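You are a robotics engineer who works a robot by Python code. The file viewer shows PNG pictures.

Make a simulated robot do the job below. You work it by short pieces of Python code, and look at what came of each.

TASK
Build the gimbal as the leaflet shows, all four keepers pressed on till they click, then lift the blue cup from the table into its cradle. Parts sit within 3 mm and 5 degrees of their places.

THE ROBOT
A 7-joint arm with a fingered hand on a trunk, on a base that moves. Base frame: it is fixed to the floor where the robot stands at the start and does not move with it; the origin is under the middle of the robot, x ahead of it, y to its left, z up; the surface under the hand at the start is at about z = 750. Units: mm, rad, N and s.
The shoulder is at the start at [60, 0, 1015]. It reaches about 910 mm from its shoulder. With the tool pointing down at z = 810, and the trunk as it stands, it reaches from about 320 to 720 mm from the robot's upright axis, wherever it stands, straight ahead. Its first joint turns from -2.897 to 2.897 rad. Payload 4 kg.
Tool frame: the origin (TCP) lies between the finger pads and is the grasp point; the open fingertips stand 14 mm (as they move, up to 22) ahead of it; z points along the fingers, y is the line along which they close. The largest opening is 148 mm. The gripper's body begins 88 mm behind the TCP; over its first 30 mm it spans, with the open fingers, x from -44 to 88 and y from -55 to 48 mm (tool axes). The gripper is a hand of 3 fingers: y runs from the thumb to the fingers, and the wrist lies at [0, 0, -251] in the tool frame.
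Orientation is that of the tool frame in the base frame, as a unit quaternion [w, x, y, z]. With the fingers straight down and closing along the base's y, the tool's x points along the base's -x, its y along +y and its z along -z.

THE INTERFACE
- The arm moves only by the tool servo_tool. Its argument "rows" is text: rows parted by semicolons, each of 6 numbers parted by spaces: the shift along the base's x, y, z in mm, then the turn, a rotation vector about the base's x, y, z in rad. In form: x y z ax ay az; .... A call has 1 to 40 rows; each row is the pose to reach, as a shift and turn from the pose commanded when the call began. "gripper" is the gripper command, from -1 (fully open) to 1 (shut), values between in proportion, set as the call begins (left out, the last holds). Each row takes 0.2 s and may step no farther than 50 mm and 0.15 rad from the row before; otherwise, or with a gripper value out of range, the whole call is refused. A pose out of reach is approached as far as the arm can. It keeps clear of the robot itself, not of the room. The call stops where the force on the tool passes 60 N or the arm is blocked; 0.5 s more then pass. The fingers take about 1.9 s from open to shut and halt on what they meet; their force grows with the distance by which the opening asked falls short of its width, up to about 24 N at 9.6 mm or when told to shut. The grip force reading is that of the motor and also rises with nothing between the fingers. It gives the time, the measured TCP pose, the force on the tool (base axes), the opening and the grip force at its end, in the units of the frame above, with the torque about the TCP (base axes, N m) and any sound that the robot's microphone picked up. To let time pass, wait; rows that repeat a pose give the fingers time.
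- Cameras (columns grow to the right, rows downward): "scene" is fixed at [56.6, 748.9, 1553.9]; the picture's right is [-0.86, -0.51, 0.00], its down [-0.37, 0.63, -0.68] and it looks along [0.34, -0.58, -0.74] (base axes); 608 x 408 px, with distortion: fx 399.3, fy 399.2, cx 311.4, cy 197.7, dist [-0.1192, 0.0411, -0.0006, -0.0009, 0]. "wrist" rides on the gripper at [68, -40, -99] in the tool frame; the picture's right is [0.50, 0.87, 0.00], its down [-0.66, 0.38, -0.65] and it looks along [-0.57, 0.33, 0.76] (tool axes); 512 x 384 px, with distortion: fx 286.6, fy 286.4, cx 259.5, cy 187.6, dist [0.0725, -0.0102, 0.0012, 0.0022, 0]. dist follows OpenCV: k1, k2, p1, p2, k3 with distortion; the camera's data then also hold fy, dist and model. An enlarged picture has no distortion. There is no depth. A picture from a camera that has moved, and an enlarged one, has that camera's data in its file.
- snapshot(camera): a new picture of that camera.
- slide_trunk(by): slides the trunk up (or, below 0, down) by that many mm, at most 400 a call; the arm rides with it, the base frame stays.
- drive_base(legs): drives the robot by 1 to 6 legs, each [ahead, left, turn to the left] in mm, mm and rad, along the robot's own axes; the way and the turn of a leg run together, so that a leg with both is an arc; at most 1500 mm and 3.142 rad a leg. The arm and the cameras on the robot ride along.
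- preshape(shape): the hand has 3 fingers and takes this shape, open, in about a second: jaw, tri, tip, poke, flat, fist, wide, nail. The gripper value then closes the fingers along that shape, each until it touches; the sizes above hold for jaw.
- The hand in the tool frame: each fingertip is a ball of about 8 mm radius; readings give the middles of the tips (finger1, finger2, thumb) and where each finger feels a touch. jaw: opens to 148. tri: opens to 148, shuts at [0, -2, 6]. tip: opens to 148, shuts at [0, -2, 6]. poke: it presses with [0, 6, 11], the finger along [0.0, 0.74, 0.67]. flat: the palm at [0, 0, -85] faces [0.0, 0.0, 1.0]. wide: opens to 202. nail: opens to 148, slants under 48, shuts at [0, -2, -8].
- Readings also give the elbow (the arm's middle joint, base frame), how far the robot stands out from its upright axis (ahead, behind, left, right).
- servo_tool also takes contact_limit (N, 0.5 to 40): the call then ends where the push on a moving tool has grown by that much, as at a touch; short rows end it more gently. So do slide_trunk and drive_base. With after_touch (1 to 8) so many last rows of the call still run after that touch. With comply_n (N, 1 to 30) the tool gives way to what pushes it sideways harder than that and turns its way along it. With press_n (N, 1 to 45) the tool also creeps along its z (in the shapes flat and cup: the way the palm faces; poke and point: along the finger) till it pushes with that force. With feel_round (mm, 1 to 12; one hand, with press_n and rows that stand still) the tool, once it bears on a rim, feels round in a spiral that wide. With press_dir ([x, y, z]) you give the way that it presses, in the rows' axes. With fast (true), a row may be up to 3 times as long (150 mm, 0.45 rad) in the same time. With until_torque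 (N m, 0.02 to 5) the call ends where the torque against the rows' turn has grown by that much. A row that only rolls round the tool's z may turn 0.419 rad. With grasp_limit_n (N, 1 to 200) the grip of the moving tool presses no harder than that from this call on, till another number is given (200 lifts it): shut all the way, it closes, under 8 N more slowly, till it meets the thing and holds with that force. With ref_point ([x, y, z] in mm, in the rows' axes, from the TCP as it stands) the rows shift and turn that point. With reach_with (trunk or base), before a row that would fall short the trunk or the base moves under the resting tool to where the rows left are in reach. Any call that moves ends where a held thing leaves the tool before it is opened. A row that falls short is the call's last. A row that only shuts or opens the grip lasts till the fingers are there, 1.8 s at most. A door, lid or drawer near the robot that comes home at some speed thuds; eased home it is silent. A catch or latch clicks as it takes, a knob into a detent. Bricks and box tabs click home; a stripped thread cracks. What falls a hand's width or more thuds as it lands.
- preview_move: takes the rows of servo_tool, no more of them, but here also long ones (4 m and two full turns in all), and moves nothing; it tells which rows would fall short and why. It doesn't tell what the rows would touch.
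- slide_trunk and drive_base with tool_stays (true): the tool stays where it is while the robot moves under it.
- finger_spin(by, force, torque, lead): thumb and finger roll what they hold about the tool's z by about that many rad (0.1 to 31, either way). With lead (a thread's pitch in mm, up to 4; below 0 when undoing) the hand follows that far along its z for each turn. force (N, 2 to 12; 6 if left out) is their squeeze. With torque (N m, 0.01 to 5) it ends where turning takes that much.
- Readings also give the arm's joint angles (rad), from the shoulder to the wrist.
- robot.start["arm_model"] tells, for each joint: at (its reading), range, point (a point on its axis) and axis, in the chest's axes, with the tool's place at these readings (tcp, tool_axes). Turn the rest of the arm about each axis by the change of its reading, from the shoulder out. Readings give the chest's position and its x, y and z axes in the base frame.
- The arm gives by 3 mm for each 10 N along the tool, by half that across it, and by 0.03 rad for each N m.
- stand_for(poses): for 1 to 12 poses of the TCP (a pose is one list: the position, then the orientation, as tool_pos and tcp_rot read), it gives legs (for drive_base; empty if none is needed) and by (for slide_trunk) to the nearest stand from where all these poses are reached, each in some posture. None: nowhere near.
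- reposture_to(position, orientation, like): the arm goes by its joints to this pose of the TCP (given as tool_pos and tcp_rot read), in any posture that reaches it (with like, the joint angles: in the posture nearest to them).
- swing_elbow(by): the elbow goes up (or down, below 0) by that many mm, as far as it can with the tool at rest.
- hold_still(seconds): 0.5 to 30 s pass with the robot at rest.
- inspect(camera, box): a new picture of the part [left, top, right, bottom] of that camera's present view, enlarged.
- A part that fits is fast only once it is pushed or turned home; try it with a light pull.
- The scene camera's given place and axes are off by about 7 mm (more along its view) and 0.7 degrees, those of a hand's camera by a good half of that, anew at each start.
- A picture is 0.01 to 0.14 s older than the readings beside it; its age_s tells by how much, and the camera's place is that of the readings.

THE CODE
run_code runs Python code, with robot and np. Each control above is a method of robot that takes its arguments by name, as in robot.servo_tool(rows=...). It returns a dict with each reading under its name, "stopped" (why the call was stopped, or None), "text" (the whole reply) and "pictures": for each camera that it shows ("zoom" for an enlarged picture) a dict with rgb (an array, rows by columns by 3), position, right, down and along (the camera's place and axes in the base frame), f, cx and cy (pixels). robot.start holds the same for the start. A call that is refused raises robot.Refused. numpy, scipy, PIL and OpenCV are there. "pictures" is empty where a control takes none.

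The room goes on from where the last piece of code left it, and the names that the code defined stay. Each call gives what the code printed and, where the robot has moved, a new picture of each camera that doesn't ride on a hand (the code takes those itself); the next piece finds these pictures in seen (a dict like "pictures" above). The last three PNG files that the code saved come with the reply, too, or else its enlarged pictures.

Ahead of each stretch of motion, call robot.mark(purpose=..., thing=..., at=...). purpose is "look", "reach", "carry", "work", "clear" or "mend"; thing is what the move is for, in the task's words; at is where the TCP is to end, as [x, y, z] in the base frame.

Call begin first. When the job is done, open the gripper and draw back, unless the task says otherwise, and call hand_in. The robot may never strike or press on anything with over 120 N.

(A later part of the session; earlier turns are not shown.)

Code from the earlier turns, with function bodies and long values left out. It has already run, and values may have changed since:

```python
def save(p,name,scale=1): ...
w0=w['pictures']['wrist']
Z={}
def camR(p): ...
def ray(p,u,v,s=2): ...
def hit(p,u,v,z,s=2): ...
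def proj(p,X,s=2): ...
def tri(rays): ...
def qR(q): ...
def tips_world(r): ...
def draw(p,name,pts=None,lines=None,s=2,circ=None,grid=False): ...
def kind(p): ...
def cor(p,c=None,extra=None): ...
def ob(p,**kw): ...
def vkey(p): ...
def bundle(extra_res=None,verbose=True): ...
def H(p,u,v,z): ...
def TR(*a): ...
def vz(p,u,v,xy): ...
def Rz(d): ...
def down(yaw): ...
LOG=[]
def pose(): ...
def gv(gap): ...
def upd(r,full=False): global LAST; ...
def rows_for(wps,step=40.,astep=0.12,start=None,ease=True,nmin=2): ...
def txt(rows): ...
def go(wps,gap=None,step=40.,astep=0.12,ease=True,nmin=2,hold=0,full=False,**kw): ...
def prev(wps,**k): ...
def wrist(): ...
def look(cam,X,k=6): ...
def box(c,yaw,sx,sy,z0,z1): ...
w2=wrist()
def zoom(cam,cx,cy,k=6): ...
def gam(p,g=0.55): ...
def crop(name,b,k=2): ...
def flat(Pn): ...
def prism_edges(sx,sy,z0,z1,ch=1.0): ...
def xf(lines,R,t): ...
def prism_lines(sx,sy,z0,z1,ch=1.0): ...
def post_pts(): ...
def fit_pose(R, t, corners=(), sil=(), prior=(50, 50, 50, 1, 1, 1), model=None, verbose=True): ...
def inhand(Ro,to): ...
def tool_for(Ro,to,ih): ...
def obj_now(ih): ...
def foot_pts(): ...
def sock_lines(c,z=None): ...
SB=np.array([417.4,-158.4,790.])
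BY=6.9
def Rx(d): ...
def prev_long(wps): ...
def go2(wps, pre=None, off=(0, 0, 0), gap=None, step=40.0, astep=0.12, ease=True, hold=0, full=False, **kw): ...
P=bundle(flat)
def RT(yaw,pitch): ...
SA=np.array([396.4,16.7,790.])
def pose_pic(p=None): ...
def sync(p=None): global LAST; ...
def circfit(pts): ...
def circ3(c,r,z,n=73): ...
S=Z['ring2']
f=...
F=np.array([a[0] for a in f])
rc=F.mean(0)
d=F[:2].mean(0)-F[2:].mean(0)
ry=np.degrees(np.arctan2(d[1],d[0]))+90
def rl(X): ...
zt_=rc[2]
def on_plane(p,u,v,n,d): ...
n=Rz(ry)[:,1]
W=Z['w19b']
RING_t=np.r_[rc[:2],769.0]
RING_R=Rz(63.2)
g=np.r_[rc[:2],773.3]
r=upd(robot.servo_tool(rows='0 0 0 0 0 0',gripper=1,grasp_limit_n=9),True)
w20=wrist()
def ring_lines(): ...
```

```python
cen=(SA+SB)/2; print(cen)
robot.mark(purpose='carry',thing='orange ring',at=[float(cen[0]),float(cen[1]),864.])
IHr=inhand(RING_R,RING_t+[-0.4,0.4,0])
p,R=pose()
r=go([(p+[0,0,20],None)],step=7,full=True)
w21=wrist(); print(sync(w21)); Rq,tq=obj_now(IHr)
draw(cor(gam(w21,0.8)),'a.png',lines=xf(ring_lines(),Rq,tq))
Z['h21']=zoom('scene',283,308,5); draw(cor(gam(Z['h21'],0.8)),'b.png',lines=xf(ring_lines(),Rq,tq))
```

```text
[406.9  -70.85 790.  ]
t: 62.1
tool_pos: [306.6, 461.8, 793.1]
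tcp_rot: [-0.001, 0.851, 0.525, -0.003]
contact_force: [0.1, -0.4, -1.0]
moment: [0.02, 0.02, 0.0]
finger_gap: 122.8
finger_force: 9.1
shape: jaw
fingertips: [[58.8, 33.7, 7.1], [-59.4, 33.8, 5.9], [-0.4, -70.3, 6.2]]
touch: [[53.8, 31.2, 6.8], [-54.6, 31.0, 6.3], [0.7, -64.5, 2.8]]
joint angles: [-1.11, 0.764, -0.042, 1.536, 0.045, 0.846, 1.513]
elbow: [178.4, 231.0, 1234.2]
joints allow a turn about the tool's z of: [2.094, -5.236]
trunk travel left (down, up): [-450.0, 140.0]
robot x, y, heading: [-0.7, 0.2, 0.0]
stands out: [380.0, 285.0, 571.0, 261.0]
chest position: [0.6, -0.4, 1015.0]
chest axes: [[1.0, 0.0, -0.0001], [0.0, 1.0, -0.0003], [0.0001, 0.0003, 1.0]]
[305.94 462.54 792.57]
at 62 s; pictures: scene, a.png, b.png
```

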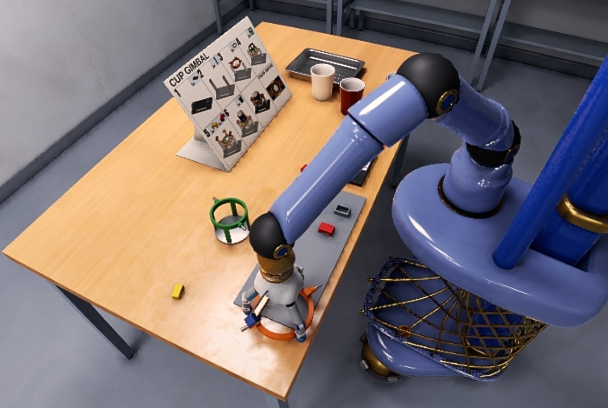

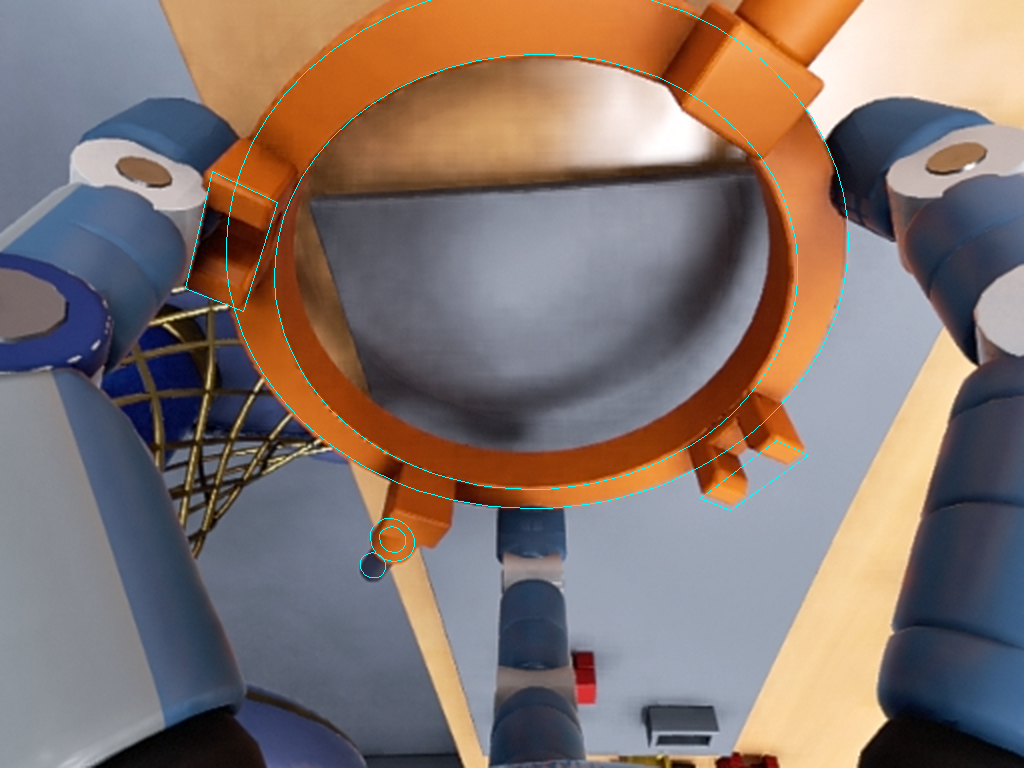

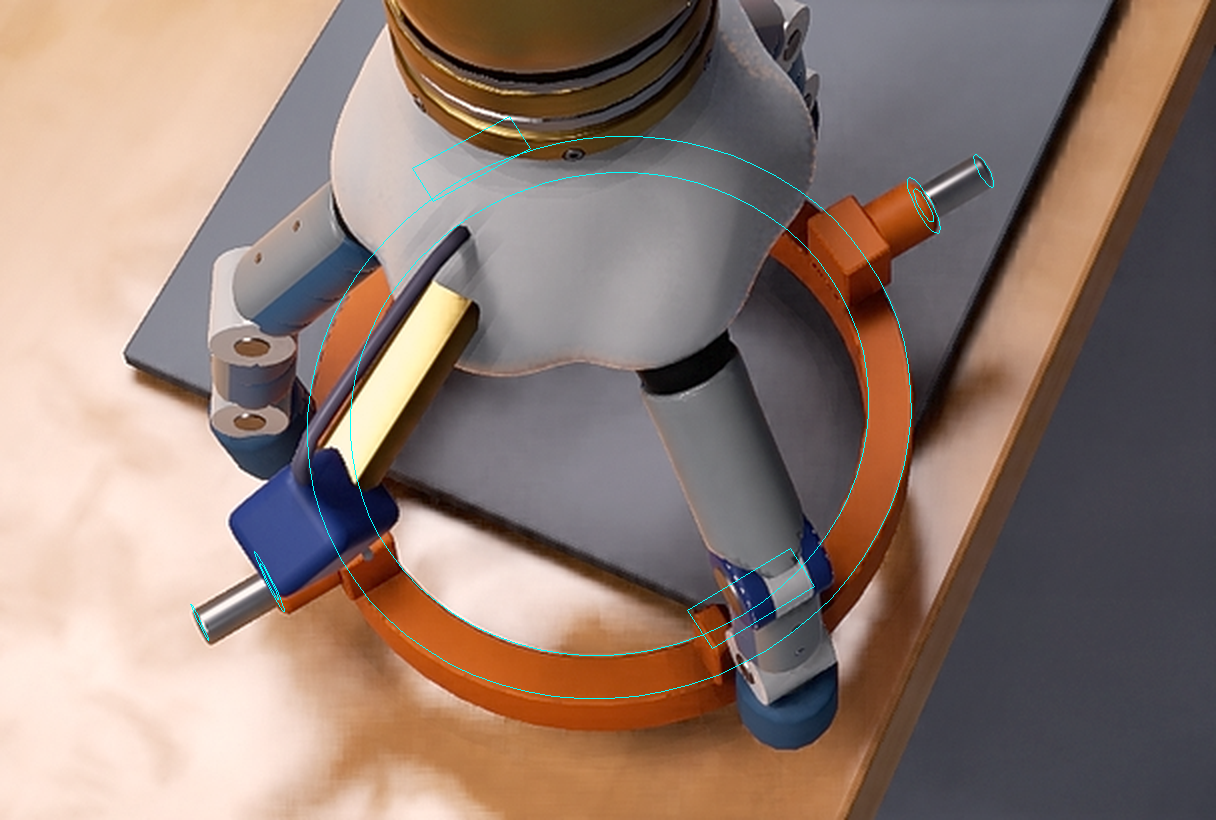

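```python
IHr=inhand(Rq,tq+[0.2,-0.2,0]); GY=BY+90
wps=[tool_for(Rz(70),np.array([325,370,850.]),IHr),tool_for(Rz(85),np.array([372,140,907.]),IHr),tool_for(Rz(GY),np.array([cen[0]-2,cen[1]+18,905.]),IHr),tool_for(Rz(GY),np.r_[cen[:2],880.],IHr)]
rows=rows_for(wps,step=32); p0,_=pose(); print((p0+rows[:,:3])[-10:])
r=upd(robot.servo_tool(rows=txt(rows)),True)
w22=wrist(); print(sync(w22)); Rq,tq=obj_now(IHr); print(tq)
def post_top(c): return box(c,BY,28,16,875.4,875.4)[:1]+box(c,BY,10,16,863.4,863.4)[:1]
draw(cor(gam(w22,0.8)),'a.png',lines=xf(ring_lines(),Rq,tq)+post_top(SA)+post_top(SB))
Z['h22']=look('scene',np.r_[cen[:2],875],6); draw(cor(gam(Z['h22'],0.8)),'b.png',lines=xf(ring_lines(),Rq,tq)+post_top(SA)+post_top(SB))
Z['w22']=look('wrist',np.r_[SB[:2],875],6); draw(cor(gam(Z['w22'],0.8)),'c.png',lines=xf(ring_lines(),Rq,tq)+post_top(SA)+post_top(SB))
```

```text
[[368.84 153.8  910.35]
 [374.35 124.22 910.63]
 [380.14  92.69 910.57]
 [386.03  60.16 910.44]
 [391.69  27.97 910.2 ]
 [396.83  -2.55 909.84]
 [401.14 -30.08 909.31]
 [404.31 -53.28 908.58]
 [405.75 -65.92 892.89]
 [406.24 -70.73 883.63]]
t: 66.8
tool_pos: [406.0, -69.3, 885.4]
tcp_rot: [-0.002, 0.665, 0.747, 0.001]
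contact_force: [0.1, 0.0, -1.2]
moment: [0.0, -0.05, 0.02]
finger_gap: 122.9
finger_force: 8.9
shape: jaw
fingertips: [[59.1, 35.0, 6.4], [-59.1, 34.9, 6.1], [-0.4, -70.3, 6.2]]
touch: [[53.9, 32.1, 6.0], [-53.9, 32.9, 6.1], [-0.1, -64.0, 3.7]]
joint angles: [-0.117, 0.199, -0.353, 2.168, 0.101, 0.791, -0.419]
elbow: [161.8, 2.7, 1338.2]
joints allow a turn about the tool's z of: [4.363, -2.618]
trunk travel left (down, up): [-450.0, 140.0]
robot x, y, heading: [-0.7, 0.2, 0.0]
stands out: [464.0, 285.0, 327.0, 261.0]
chest position: [0.6, -0.6, 1015.0]
chest axes: [[1.0, 0.0, -0.0001], [0.0, 1.0, -0.0001], [0.0001, 0.0001, 1.0]]
[406.36 -71.86 885.  ]
[407.03 -71.95 881.37]
at 67 s; pictures: scene, a.png, b.png, c.png
```

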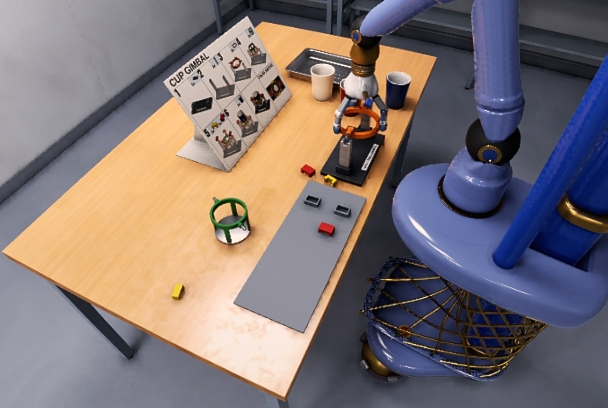

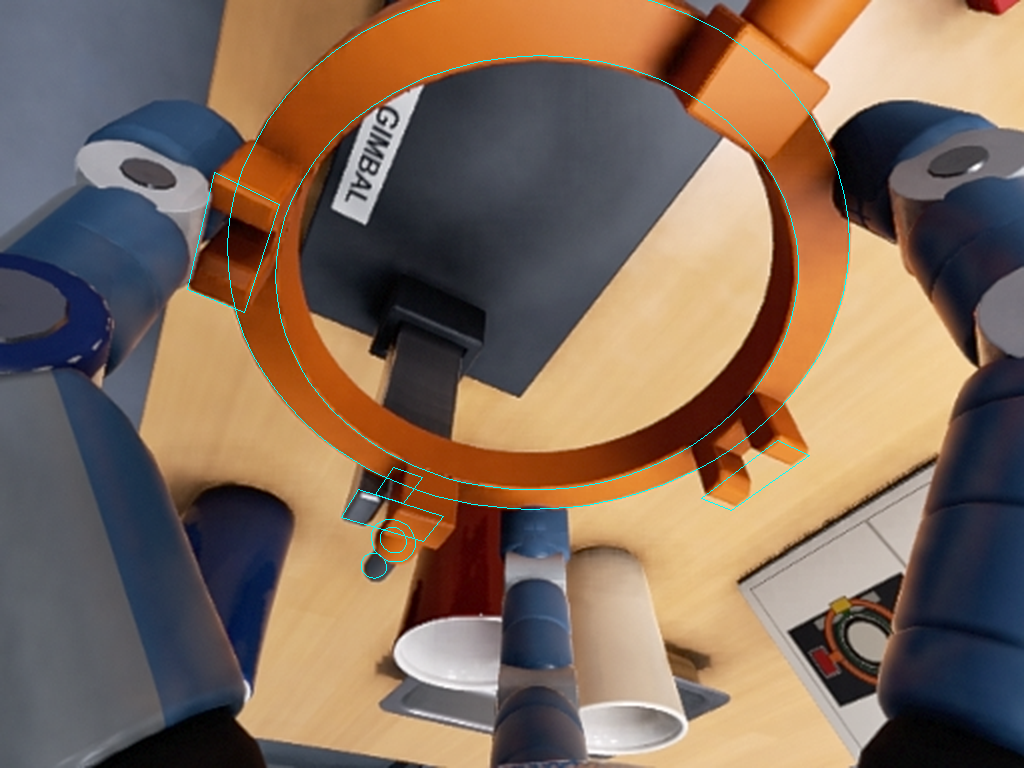

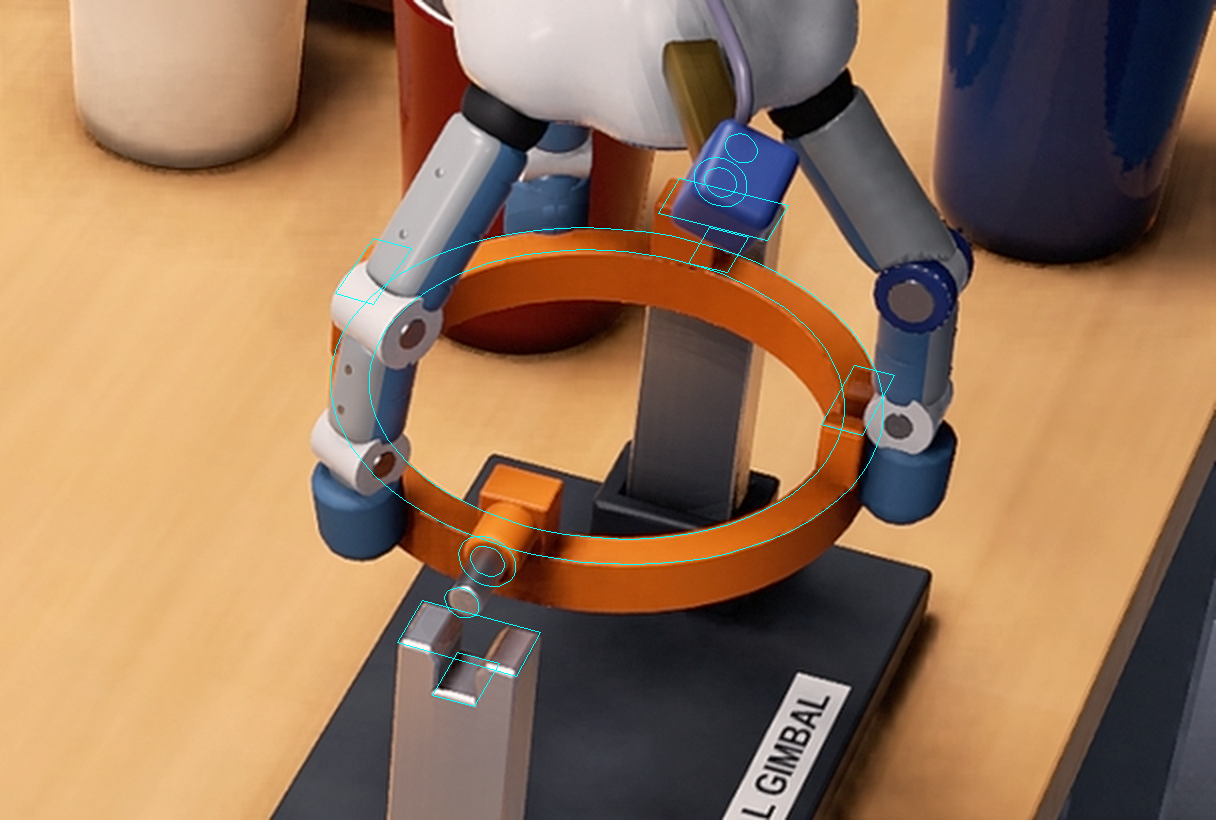

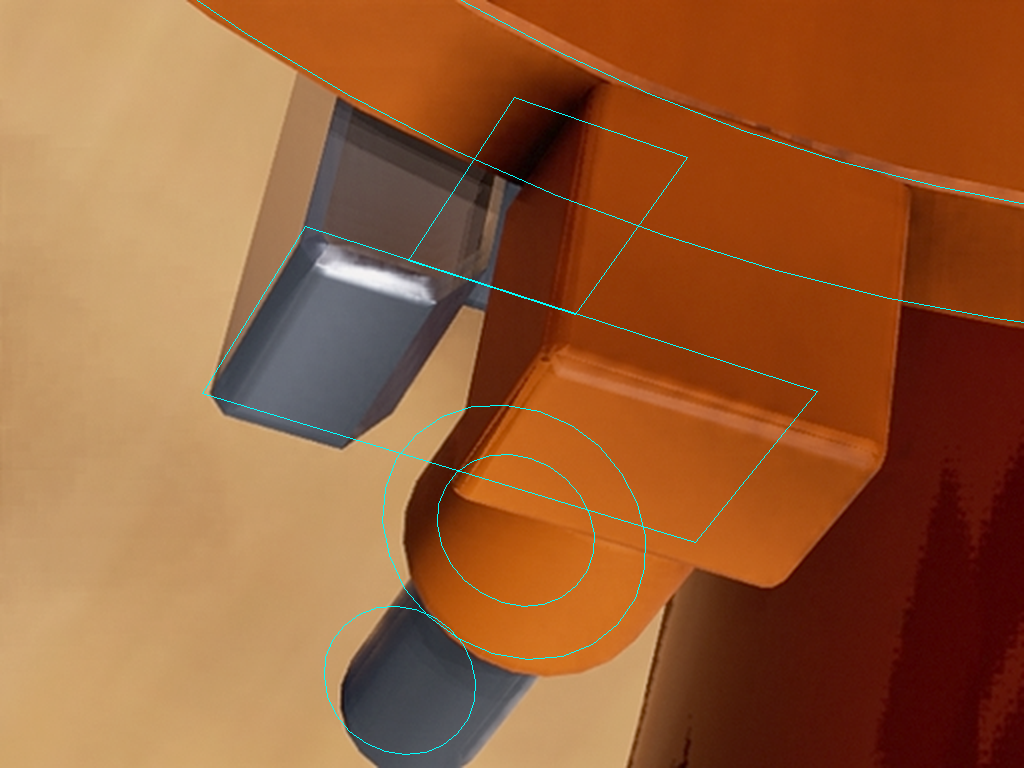

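```python
d=np.array([-0.5,1.4,0])
wps=[tool_for(Rz(GY),tq+d+[0,0,-5],IHr),tool_for(Rz(GY),tq+d+[0,0,-25],IHr)]
r=go(wps,step=4,ease=False,contact_limit=2.5,full=True)
w23=wrist(); print(sync(w23)); Rq,tq=obj_now(IHr); print(tq)
Z['h23']=look('scene',np.r_[cen[:2],865],6); draw(cor(gam(Z['h23'],0.8)),'b.png',lines=post_top(SA)[:1])
Z['w23']=look('wrist',np.r_[SB[:2],875],6); save(gam(Z['w23'],0.8),'c.png',2)
```

```text
t: 68.8
tool_pos: [404.1, -69.8, 865.1]
tcp_rot: [0.001, 0.661, 0.75, -0.005]
contact_force: [0.4, 0.2, 0.2]
moment: [0.0, 0.0, -0.04]
finger_gap: 123.0
finger_force: 9.4
shape: jaw
fingertips: [[59.1, 35.0, 6.4], [-59.1, 34.9, 6.1], [0.1, -68.5, 6.5]]
touch: [[54.1, 32.8, 6.0], [-54.5, 33.5, 5.8], [0.2, -64.0, 3.7]]
joint angles: [-0.115, 0.243, -0.342, 2.19, 0.108, 0.726, -0.424]
elbow: [176.1, 2.4, 1334.0]
joints allow a turn about the tool's z of: [4.363, -2.793]
trunk travel left (down, up): [-450.0, 140.0]
robot x, y, heading: [-0.7, 0.2, 0.0]
stands out: [464.0, 285.0, 327.0, 261.0]
chest position: [0.6, -0.7, 1014.9]
chest axes: [[1.0, 0.0, -0.0001], [0.0, 1.0, 0.0], [0.0001, 0.0, 1.0]]
stopped in row 7: the force on the tool changed by as much as was asked; the commanded pose now lies on the row's line, as far along as the tool got
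[405.79 -68.83 864.04]
[406.46 -68.96 860.41]
at 69 s; pictures: scene, b.png, c.png
```

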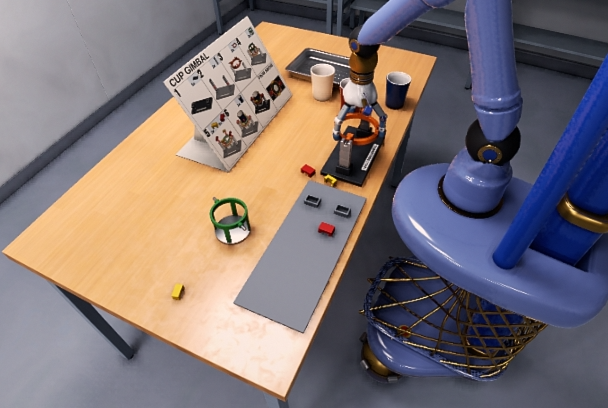

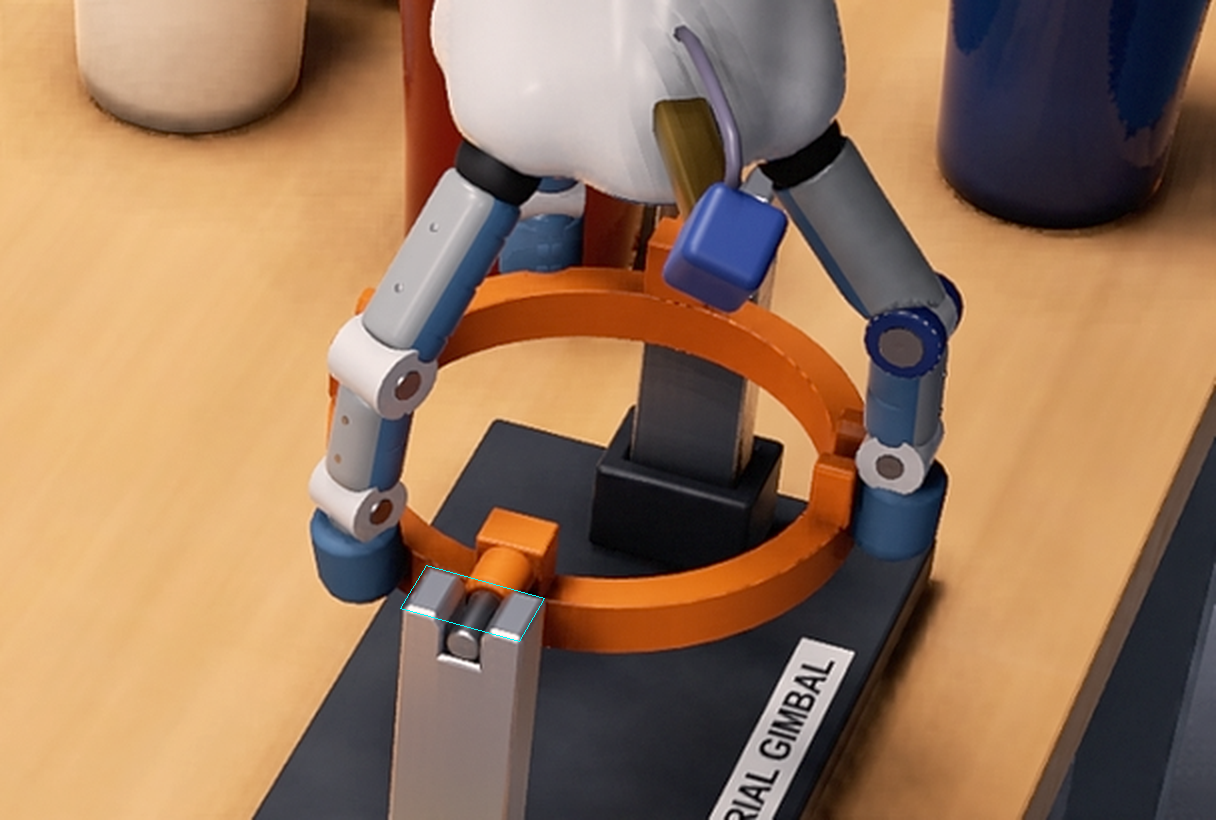

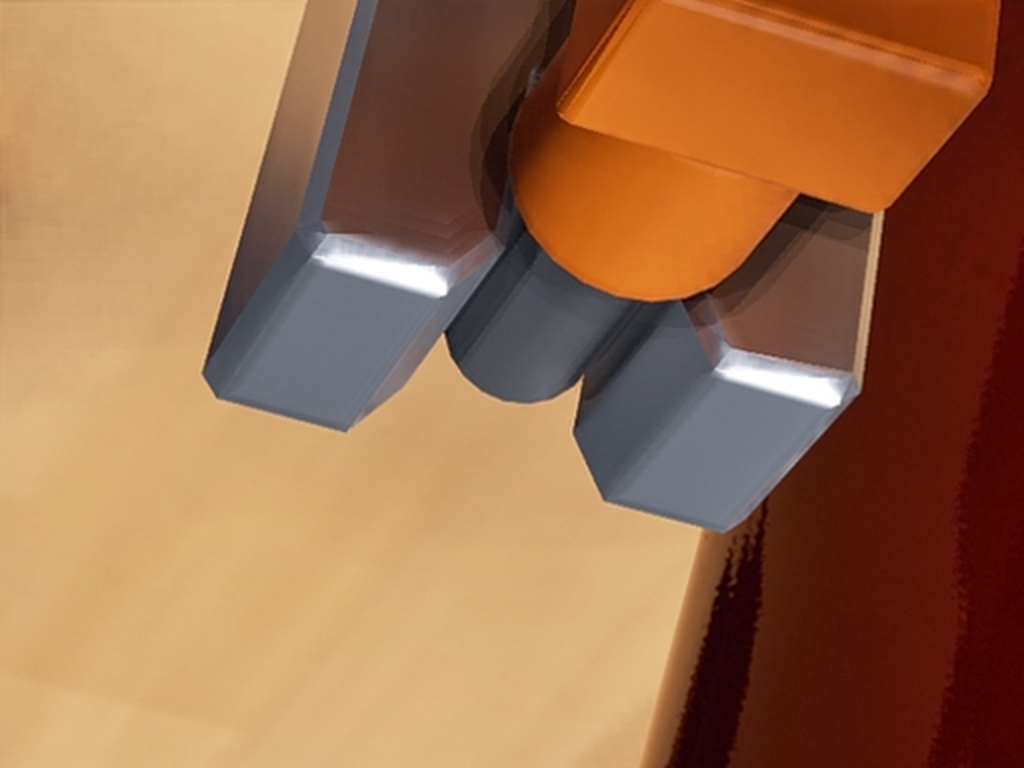

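```python
S=Z['cradle']
outer=[(383,330),(400,262),(440,213),(520,165),(640,141),(740,163),(800,212),(832,290),(810,370),(700,455),(590,483),(480,464),(415,415)]
inner=[(409,320),(440,240),(520,188),(640,161),(730,182),(785,225),(806,290),(785,358),(690,436),(590,461),(490,444),(430,397)]
for z in (822,824,826): print(z,circfit([H(S,u,v,z) for u,v in outer]),circfit([H(S,u,v,z) for u,v in inner])[:2])
print(P['gp1'],P['gp2'])
for z in (816,818,820):
    a,b=H(S,808,520,z),H(S,429,143,z); print(z,a,b,(a+b)/2,np.linalg.norm(a-b),np.degrees(np.arctan2(*(b-a)[1::-1])))
    print('   collar',H(S,768,478,z),H(S,457,180,z))
c,Ro,_=circfit([H(S,u,v,824) for u,v in outer])
for z in (810,812,814): print(z,[round(float(np.linalg.norm(H(S,u,v,z)[:2]-c)-Ro),1) for u,v in [(590,522),(500,510),(680,506),(430,465)]])
disc=[(444,540),(470,615),(540,667),(620,682),(720,664),(810,595),(866,480),(500,410),(600,357),(720,346)]
for z in (755,757,759): print(z,circfit([H(S,u,v,z) for u,v in disc])[:2])
cg=np.r_[c,824.]
draw(cor(gam(w0,0.8)),'a.png',lines=[circ3(c,Ro,824),circ3(c,Ro-6,824)],s=6); crop('a.png',(1400,850,2200,1550),1)
draw(cor(gam(w2,0.8)),'b.png',lines=[circ3(c,Ro,824),circ3(c,Ro-6,824)],s=6); crop('b.png',(1600,1400,2500,2200),1)
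```

```text
822 (array([545.42, 333.11]), np.float64(44.98562377801379), array([-0.18,  0.6 ,  0.58, -0.02, -0.02, -0.33, -0.9 ,  0.22,  0.99, -0.15,  0.16, -0.25, -0.75])) (array([545.49, 333.17]), np.float64(39.73301557387391))
824 (array([544.09, 334.26]), np.float64(44.86227784567665), array([-0.18,  0.6 ,  0.58, -0.02, -0.02, -0.33, -0.89,  0.22,  0.99, -0.15,  0.16, -0.25, -0.75])) (array([544.16, 334.33]), np.float64(39.6240717505152))
826 (array([542.76, 335.42]), np.float64(44.73893191333129), array([-0.18,  0.6 ,  0.58, -0.02, -0.02, -0.33, -0.89,  0.22,  0.99, -0.15,  0.16, -0.25, -0.74])) (array([542.83, 335.48]), np.float64(39.51512792714862))
[480.72 353.09 817.79] [608.92 314.61 817.99]
816 [481.03 352.54 816.  ] [610.03 313.53 816.  ] [545.53 333.03 816.  ] 134.7696499066346 -16.823432500592492
   collar [494.15 348.23 816.  ] [598.2  318.59 816.  ]
818 [479.88 353.63 818.  ] [608.53 314.73 818.  ] [544.21 334.18 818.  ] 134.40314024627313 -16.823432500592492
   collar [492.97 349.33 818.  ] [596.74 319.77 818.  ]
820 [478.74 354.72 820.  ] [607.04 315.93 820.  ] [542.89 335.32 820.  ] 134.03663058591167 -16.823432500592496
   collar [491.8  350.44 820.  ] [595.28 320.96 820.  ]
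810 [-1.0, -0.3, -1.2, -0.2]
812 [0.5, 0.8, 0.4, 0.4]
814 [2.0, 2.1, 2.0, 1.0]
755 (array([546.54, 333.31]), np.float64(44.773394611247056))
757 (array([545.32, 334.37]), np.float64(44.660958265576106))
759 (array([544.1 , 335.43]), np.float64(44.54852191991148))
at 69 s; pictures: a.png, b.png
```

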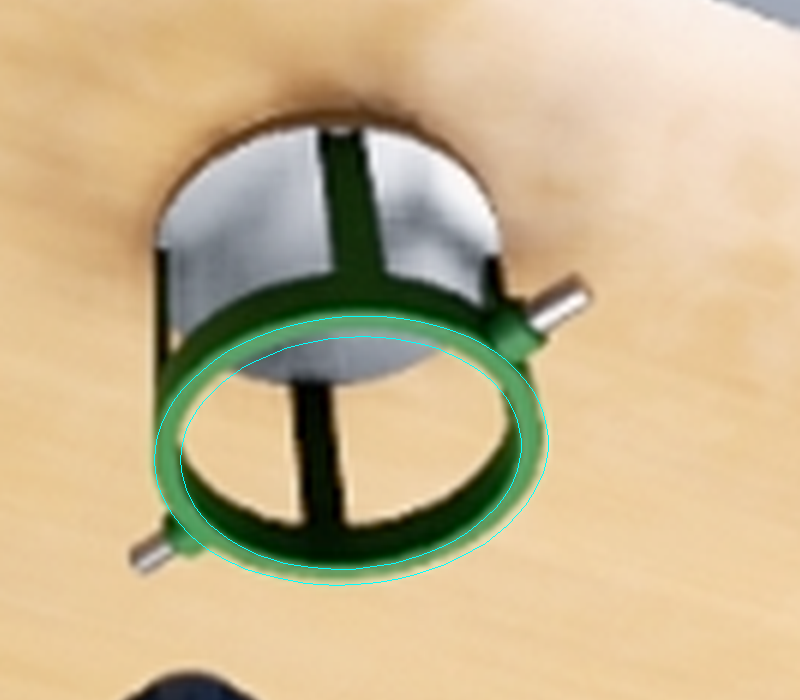

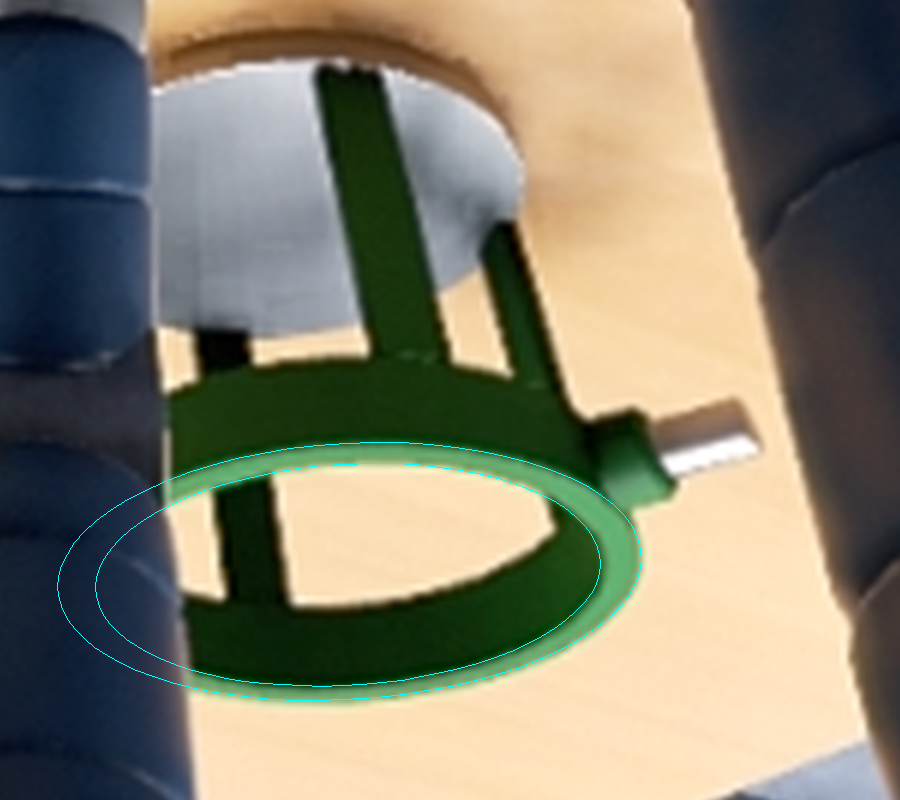

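```python
p,R=pose()
robot.mark(purpose='clear',thing='orange ring',at=[float(x) for x in p+[0,0,50]])
go2([(p+[0,0,50],None)],pre=2,gap=142,step=28,ease=False); sync()
CY=-16.8; cr_t=np.array([544.3,334.1,817.6]); cr_R=Rz(CY)
Rg=down(CY-45); pg=cr_t+[0,0,2.5]-Rg@np.array([0,29,6.2]); print(pg)
robot.mark(purpose='reach',thing='green cradle',at=[float(x) for x in pg])
r=go([(np.array([440,80,920.]),down(-76)),(pg+[-12,-40,62],down(-64)),(pg+[0,0,38],Rg)],gap=124,step=42,full=True)
w24=wrist(); print(sync(w24))
def cradle_lines():
    L=[circ3((0,0),45,6.4),circ3((0,0),39.7,6.4)]
    for s in (1,-1):
        t=np.linspace(0,2*np.pi,25)
        for xx_,rr in ((67.2,4),(53.5,6.7)): L.append(np.c_[np.full(25,s*xx_),rr*np.cos(t),rr*np.sin(t)])
    return L
draw(cor(gam(w24,0.8)),'a.png',lines=xf(cradle_lines(),cr_R,cr_t))
Z['h24']=look('scene',np.r_[cen[:2],850],6); save(gam(Z['h24'],0.8),'b.png',2)
```

```text
t 71.1 pos [408.1 -69.9 914.5] rpy [ -0.19  -0.48 -82.78] F [0.3, 0.1, -0.5] M [-0.03, 0.03, -0.01] gap 141.8 grip 0.1 stop None {"joints allow a turn about the tool's z of": [3.491, -2.618]}
[518.74 320.4  826.3 ]
t: 73.9
tool_pos: [515.6, 322.5, 863.6]
tcp_rot: [-0.003, 0.514, 0.858, -0.001]
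contact_force: [0.4, -0.6, -0.5]
moment: [-0.02, 0.02, 0.0]
finger_gap: 122.3
finger_force: 0.0
shape: jaw
fingertips: [[61.5, 35.0, 7.0], [-60.9, 34.7, 5.5], [-0.3, -70.7, 5.8]]
joint angles: [-0.618, 0.754, -0.009, 1.309, 0.012, 1.084, 0.113]
elbow: [271.7, 149.7, 1234.8]
joints allow a turn about the tool's z of: [3.316, -3.665]
trunk travel left (down, up): [-450.0, 140.0]
robot x, y, heading: [-0.7, 0.2, 0.0]
stands out: [593.0, 285.0, 407.0, 261.0]
chest position: [0.7, -0.6, 1015.0]
chest axes: [[1.0, 0.0, -0.0002], [0.0, 1.0, -0.0001], [0.0002, 0.0001, 1.0]]
[516.39 321.6  863.36]
at 74 s; pictures: scene, a.png, b.png
```

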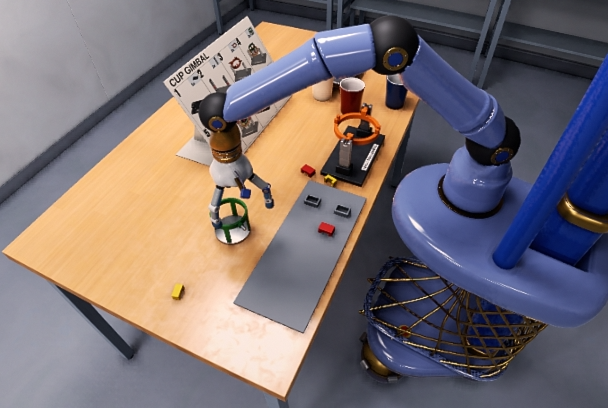

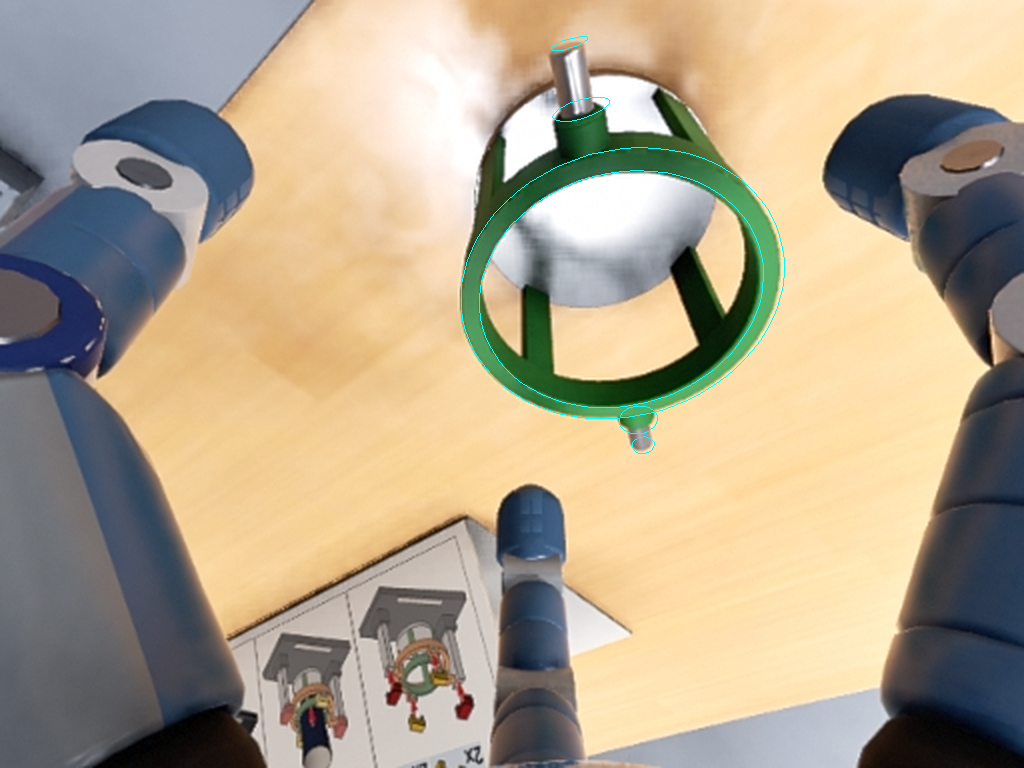

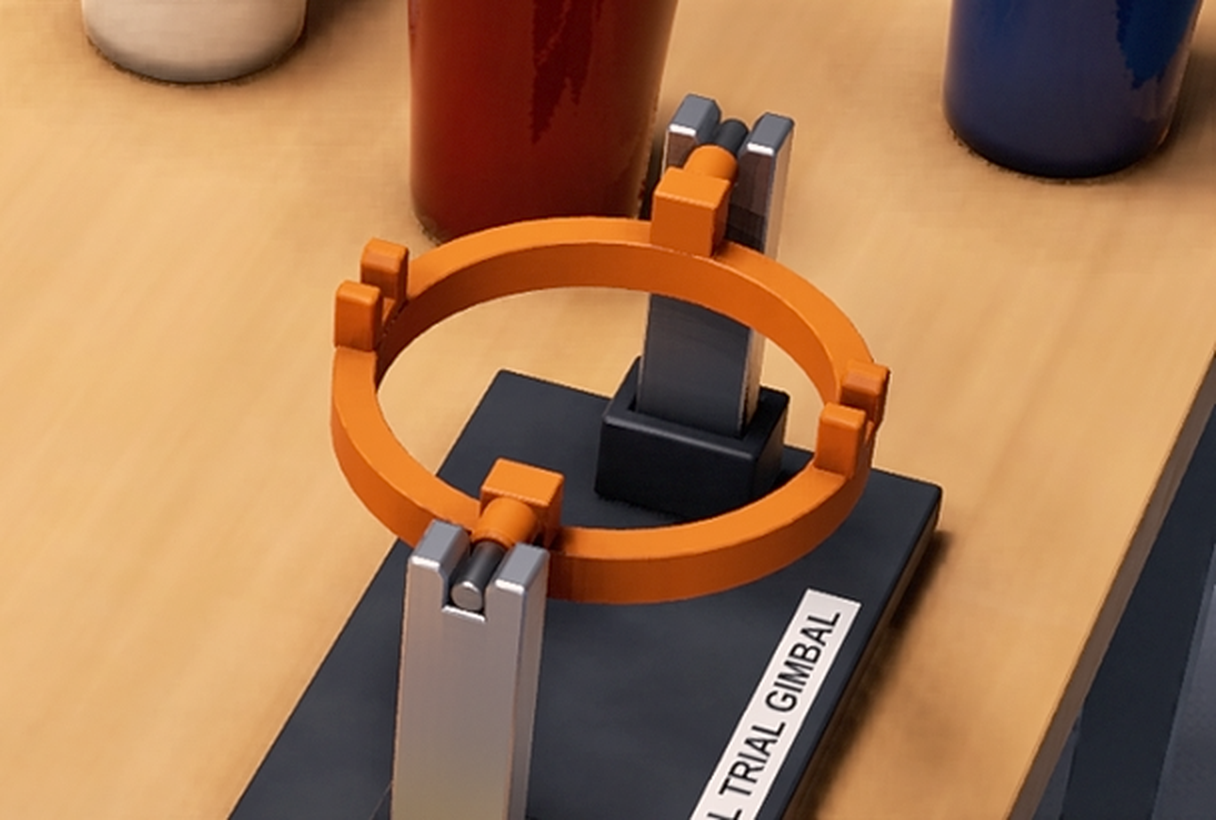

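```python
S=Z['h24']
fk=np.array([H(S,u,v,875.5) for u,v in [(358,289),(385,247),(843,412),(868,369)]]); print(fk,fk.mean(0),np.linalg.norm(fk[:2].mean(0)-fk[2:].mean(0)))
pb=np.array([H(S,u,v,875.4) for u,v in [(438,541),(522,564),(693,113),(771,131)]]); print(pb[:2].mean(0),pb[2:].mean(0),pb.mean(0))
r=go([(pg+[-0.2,0.3,0],Rg)],step=14); print(sync())
r=upd(robot.servo_tool(rows='0 0 0 0 0 0',gripper=gv(97),grasp_limit_n=18),True)
w25=wrist(); print(sync(w25)); draw(cor(gam(w25,0.8)),'a.png',lines=xf(cradle_lines(),cr_R,cr_t))
Z['h25']=look('scene',cr_t,6); draw(cor(gam(Z['h25'],0.8)),'b.png',lines=xf(cradle_lines(),cr_R,cr_t))
```

```text
[[464.66 -53.94 875.5 ]
 [466.9  -71.49 875.5 ]
 [347.77 -69.82 875.5 ]
 [349.39 -87.12 875.5 ]] [407.18 -70.59 875.5 ] 118.25594936109208
[396.24  15.95 875.4 ] [ 417.98 -158.95  875.4 ] [407.11 -71.5  875.4 ]
t 75.2 pos [518.5 319.7 827. ] rpy [  0.18  -0.3  -61.75] F [0.7, -0.2, -0.5] M [0.02, 0.03, 0.02] gap 122.3 grip 0.0 stop None {"joints allow a turn about the tool's z of": [3.316, -3.665]}
[519.66 320.25 827.61]
t: 77.1
tool_pos: [518.3, 319.6, 827.1]
tcp_rot: [0.002, 0.513, 0.858, 0.0]
contact_force: [-0.7, -0.9, -0.8]
mean force: [0.02, -0.23, -0.5]
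moment: [-0.01, -0.01, -0.03]
finger_gap: 101.4
finger_force: 0.0
shape: jaw
fingertips: [[50.8, 32.5, 6.0], [-50.7, 31.8, 6.6], [0.0, -56.8, 6.3]]
touch: [[45.2, 32.0, 5.3], [-44.2, 32.1, 6.6], -]
joint angles: [-0.62, 0.798, -0.012, 1.347, 0.005, 0.993, 0.117]
elbow: [276.1, 153.1, 1224.4]
joints allow a turn about the tool's z of: [3.316, -3.665]
trunk travel left (down, up): [-450.0, 140.0]
robot x, y, heading: [-0.7, 0.2, 0.0]
stands out: [593.0, 285.0, 402.0, 261.0]
chest position: [0.6, -0.6, 1015.0]
chest axes: [[1.0, 0.0, -0.0001], [0.0, 1.0, -0.0001], [0.0001, 0.0001, 1.0]]
[519.41 320.15 827.58]
at 77 s; pictures: scene, a.png, b.png
```

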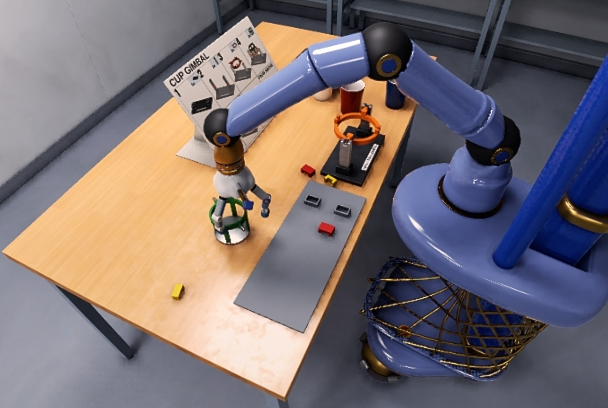

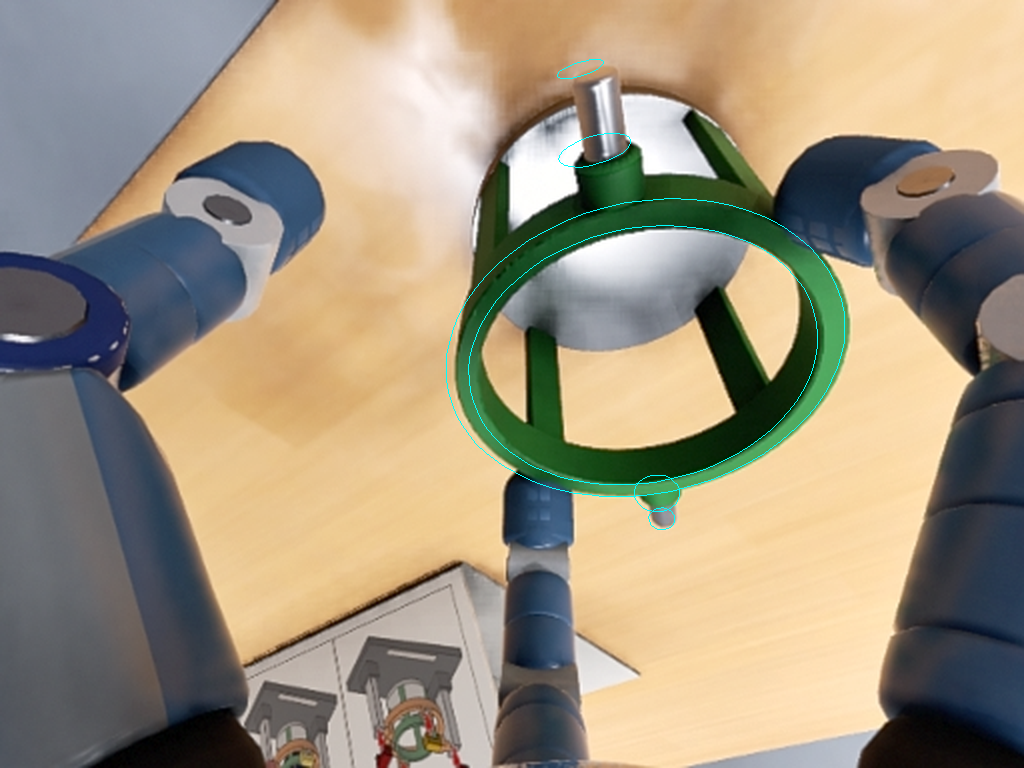

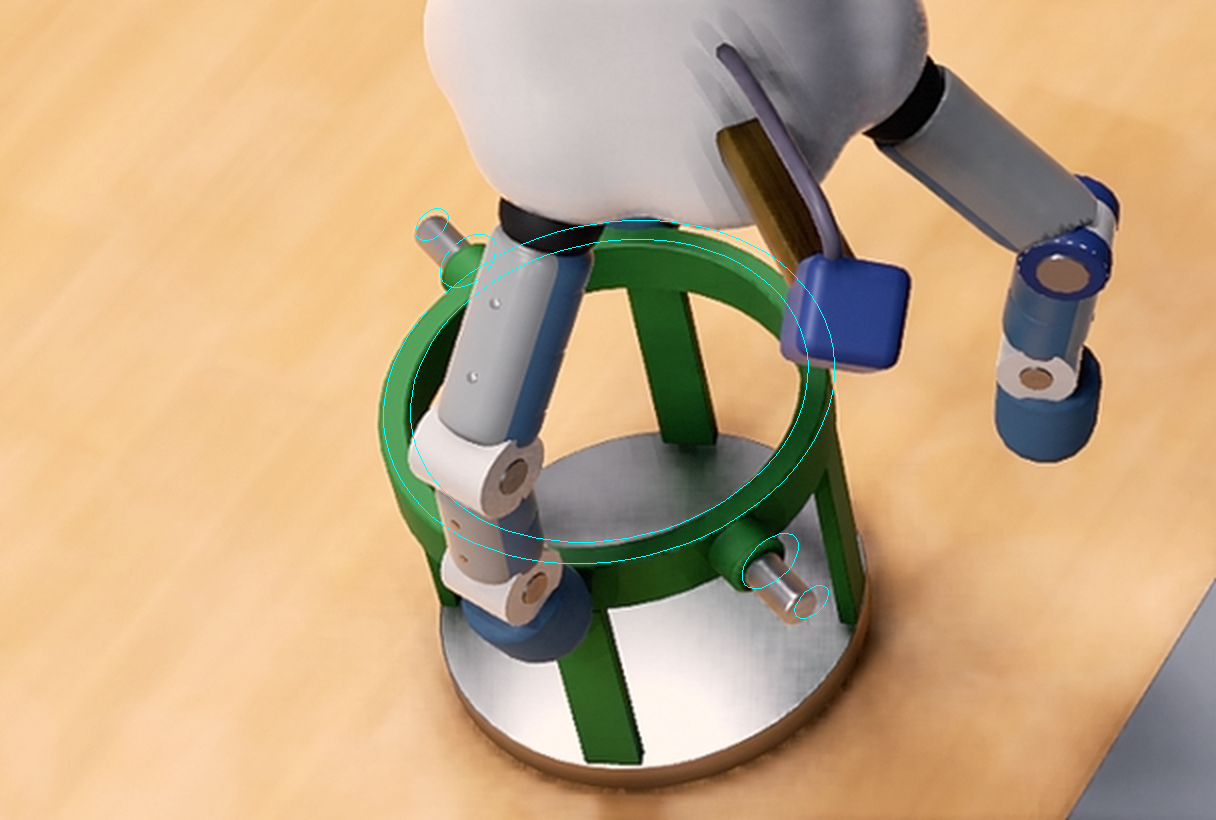

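```python
robot.mark(purpose='carry',thing='green cradle',at=[388.,-96.,876.])
p,R=pose()
r=go([(p+[0,0,12],None)],step=4,hold=2,full=True)
w26=wrist(); print(sync(w26)); draw(cor(gam(w26,0.8)),'a.png',lines=xf(cradle_lines(),cr_R,cr_t+[0,0,12]))
Z['h26']=look('scene',cr_t,6); draw(cor(gam(Z['h26'],0.8)),'b.png',lines=xf(cradle_lines()+[circ3((0,0),44.7,-59.6)],cr_R,cr_t+[0,0,12]))
```

```text
t: 79.0
tool_pos: [518.7, 319.4, 839.5]
tcp_rot: [0.003, 0.513, 0.858, 0.0]
contact_force: [0.4, -0.1, -0.6]
mean force: [0.31, 0.28, 0.2]
moment: [-0.01, 0.0, 0.02]
finger_gap: 96.0
finger_force: 0.1
shape: jaw
fingertips: [[46.4, 28.2, 6.6], [-47.6, 27.9, 6.0], [0.0, -56.8, 6.3]]
joint angles: [-0.639, 0.78, -0.044, 1.34, 0.03, 1.018, 0.099]
elbow: [272.4, 153.5, 1228.9]
joints allow a turn about the tool's z of: [3.316, -3.665]
trunk travel left (down, up): [-450.0, 140.0]
robot x, y, heading: [-0.7, 0.2, 0.0]
stands out: [591.0, 285.0, 400.0, 261.0]
chest position: [0.6, -0.5, 1014.6]
chest axes: [[1.0, 0.0, -0.0001], [0.0, 1.0, -0.0002], [0.0001, 0.0002, 1.0]]
[518.8  320.04 840.03]
at 79 s; pictures: scene, a.png, b.png
```

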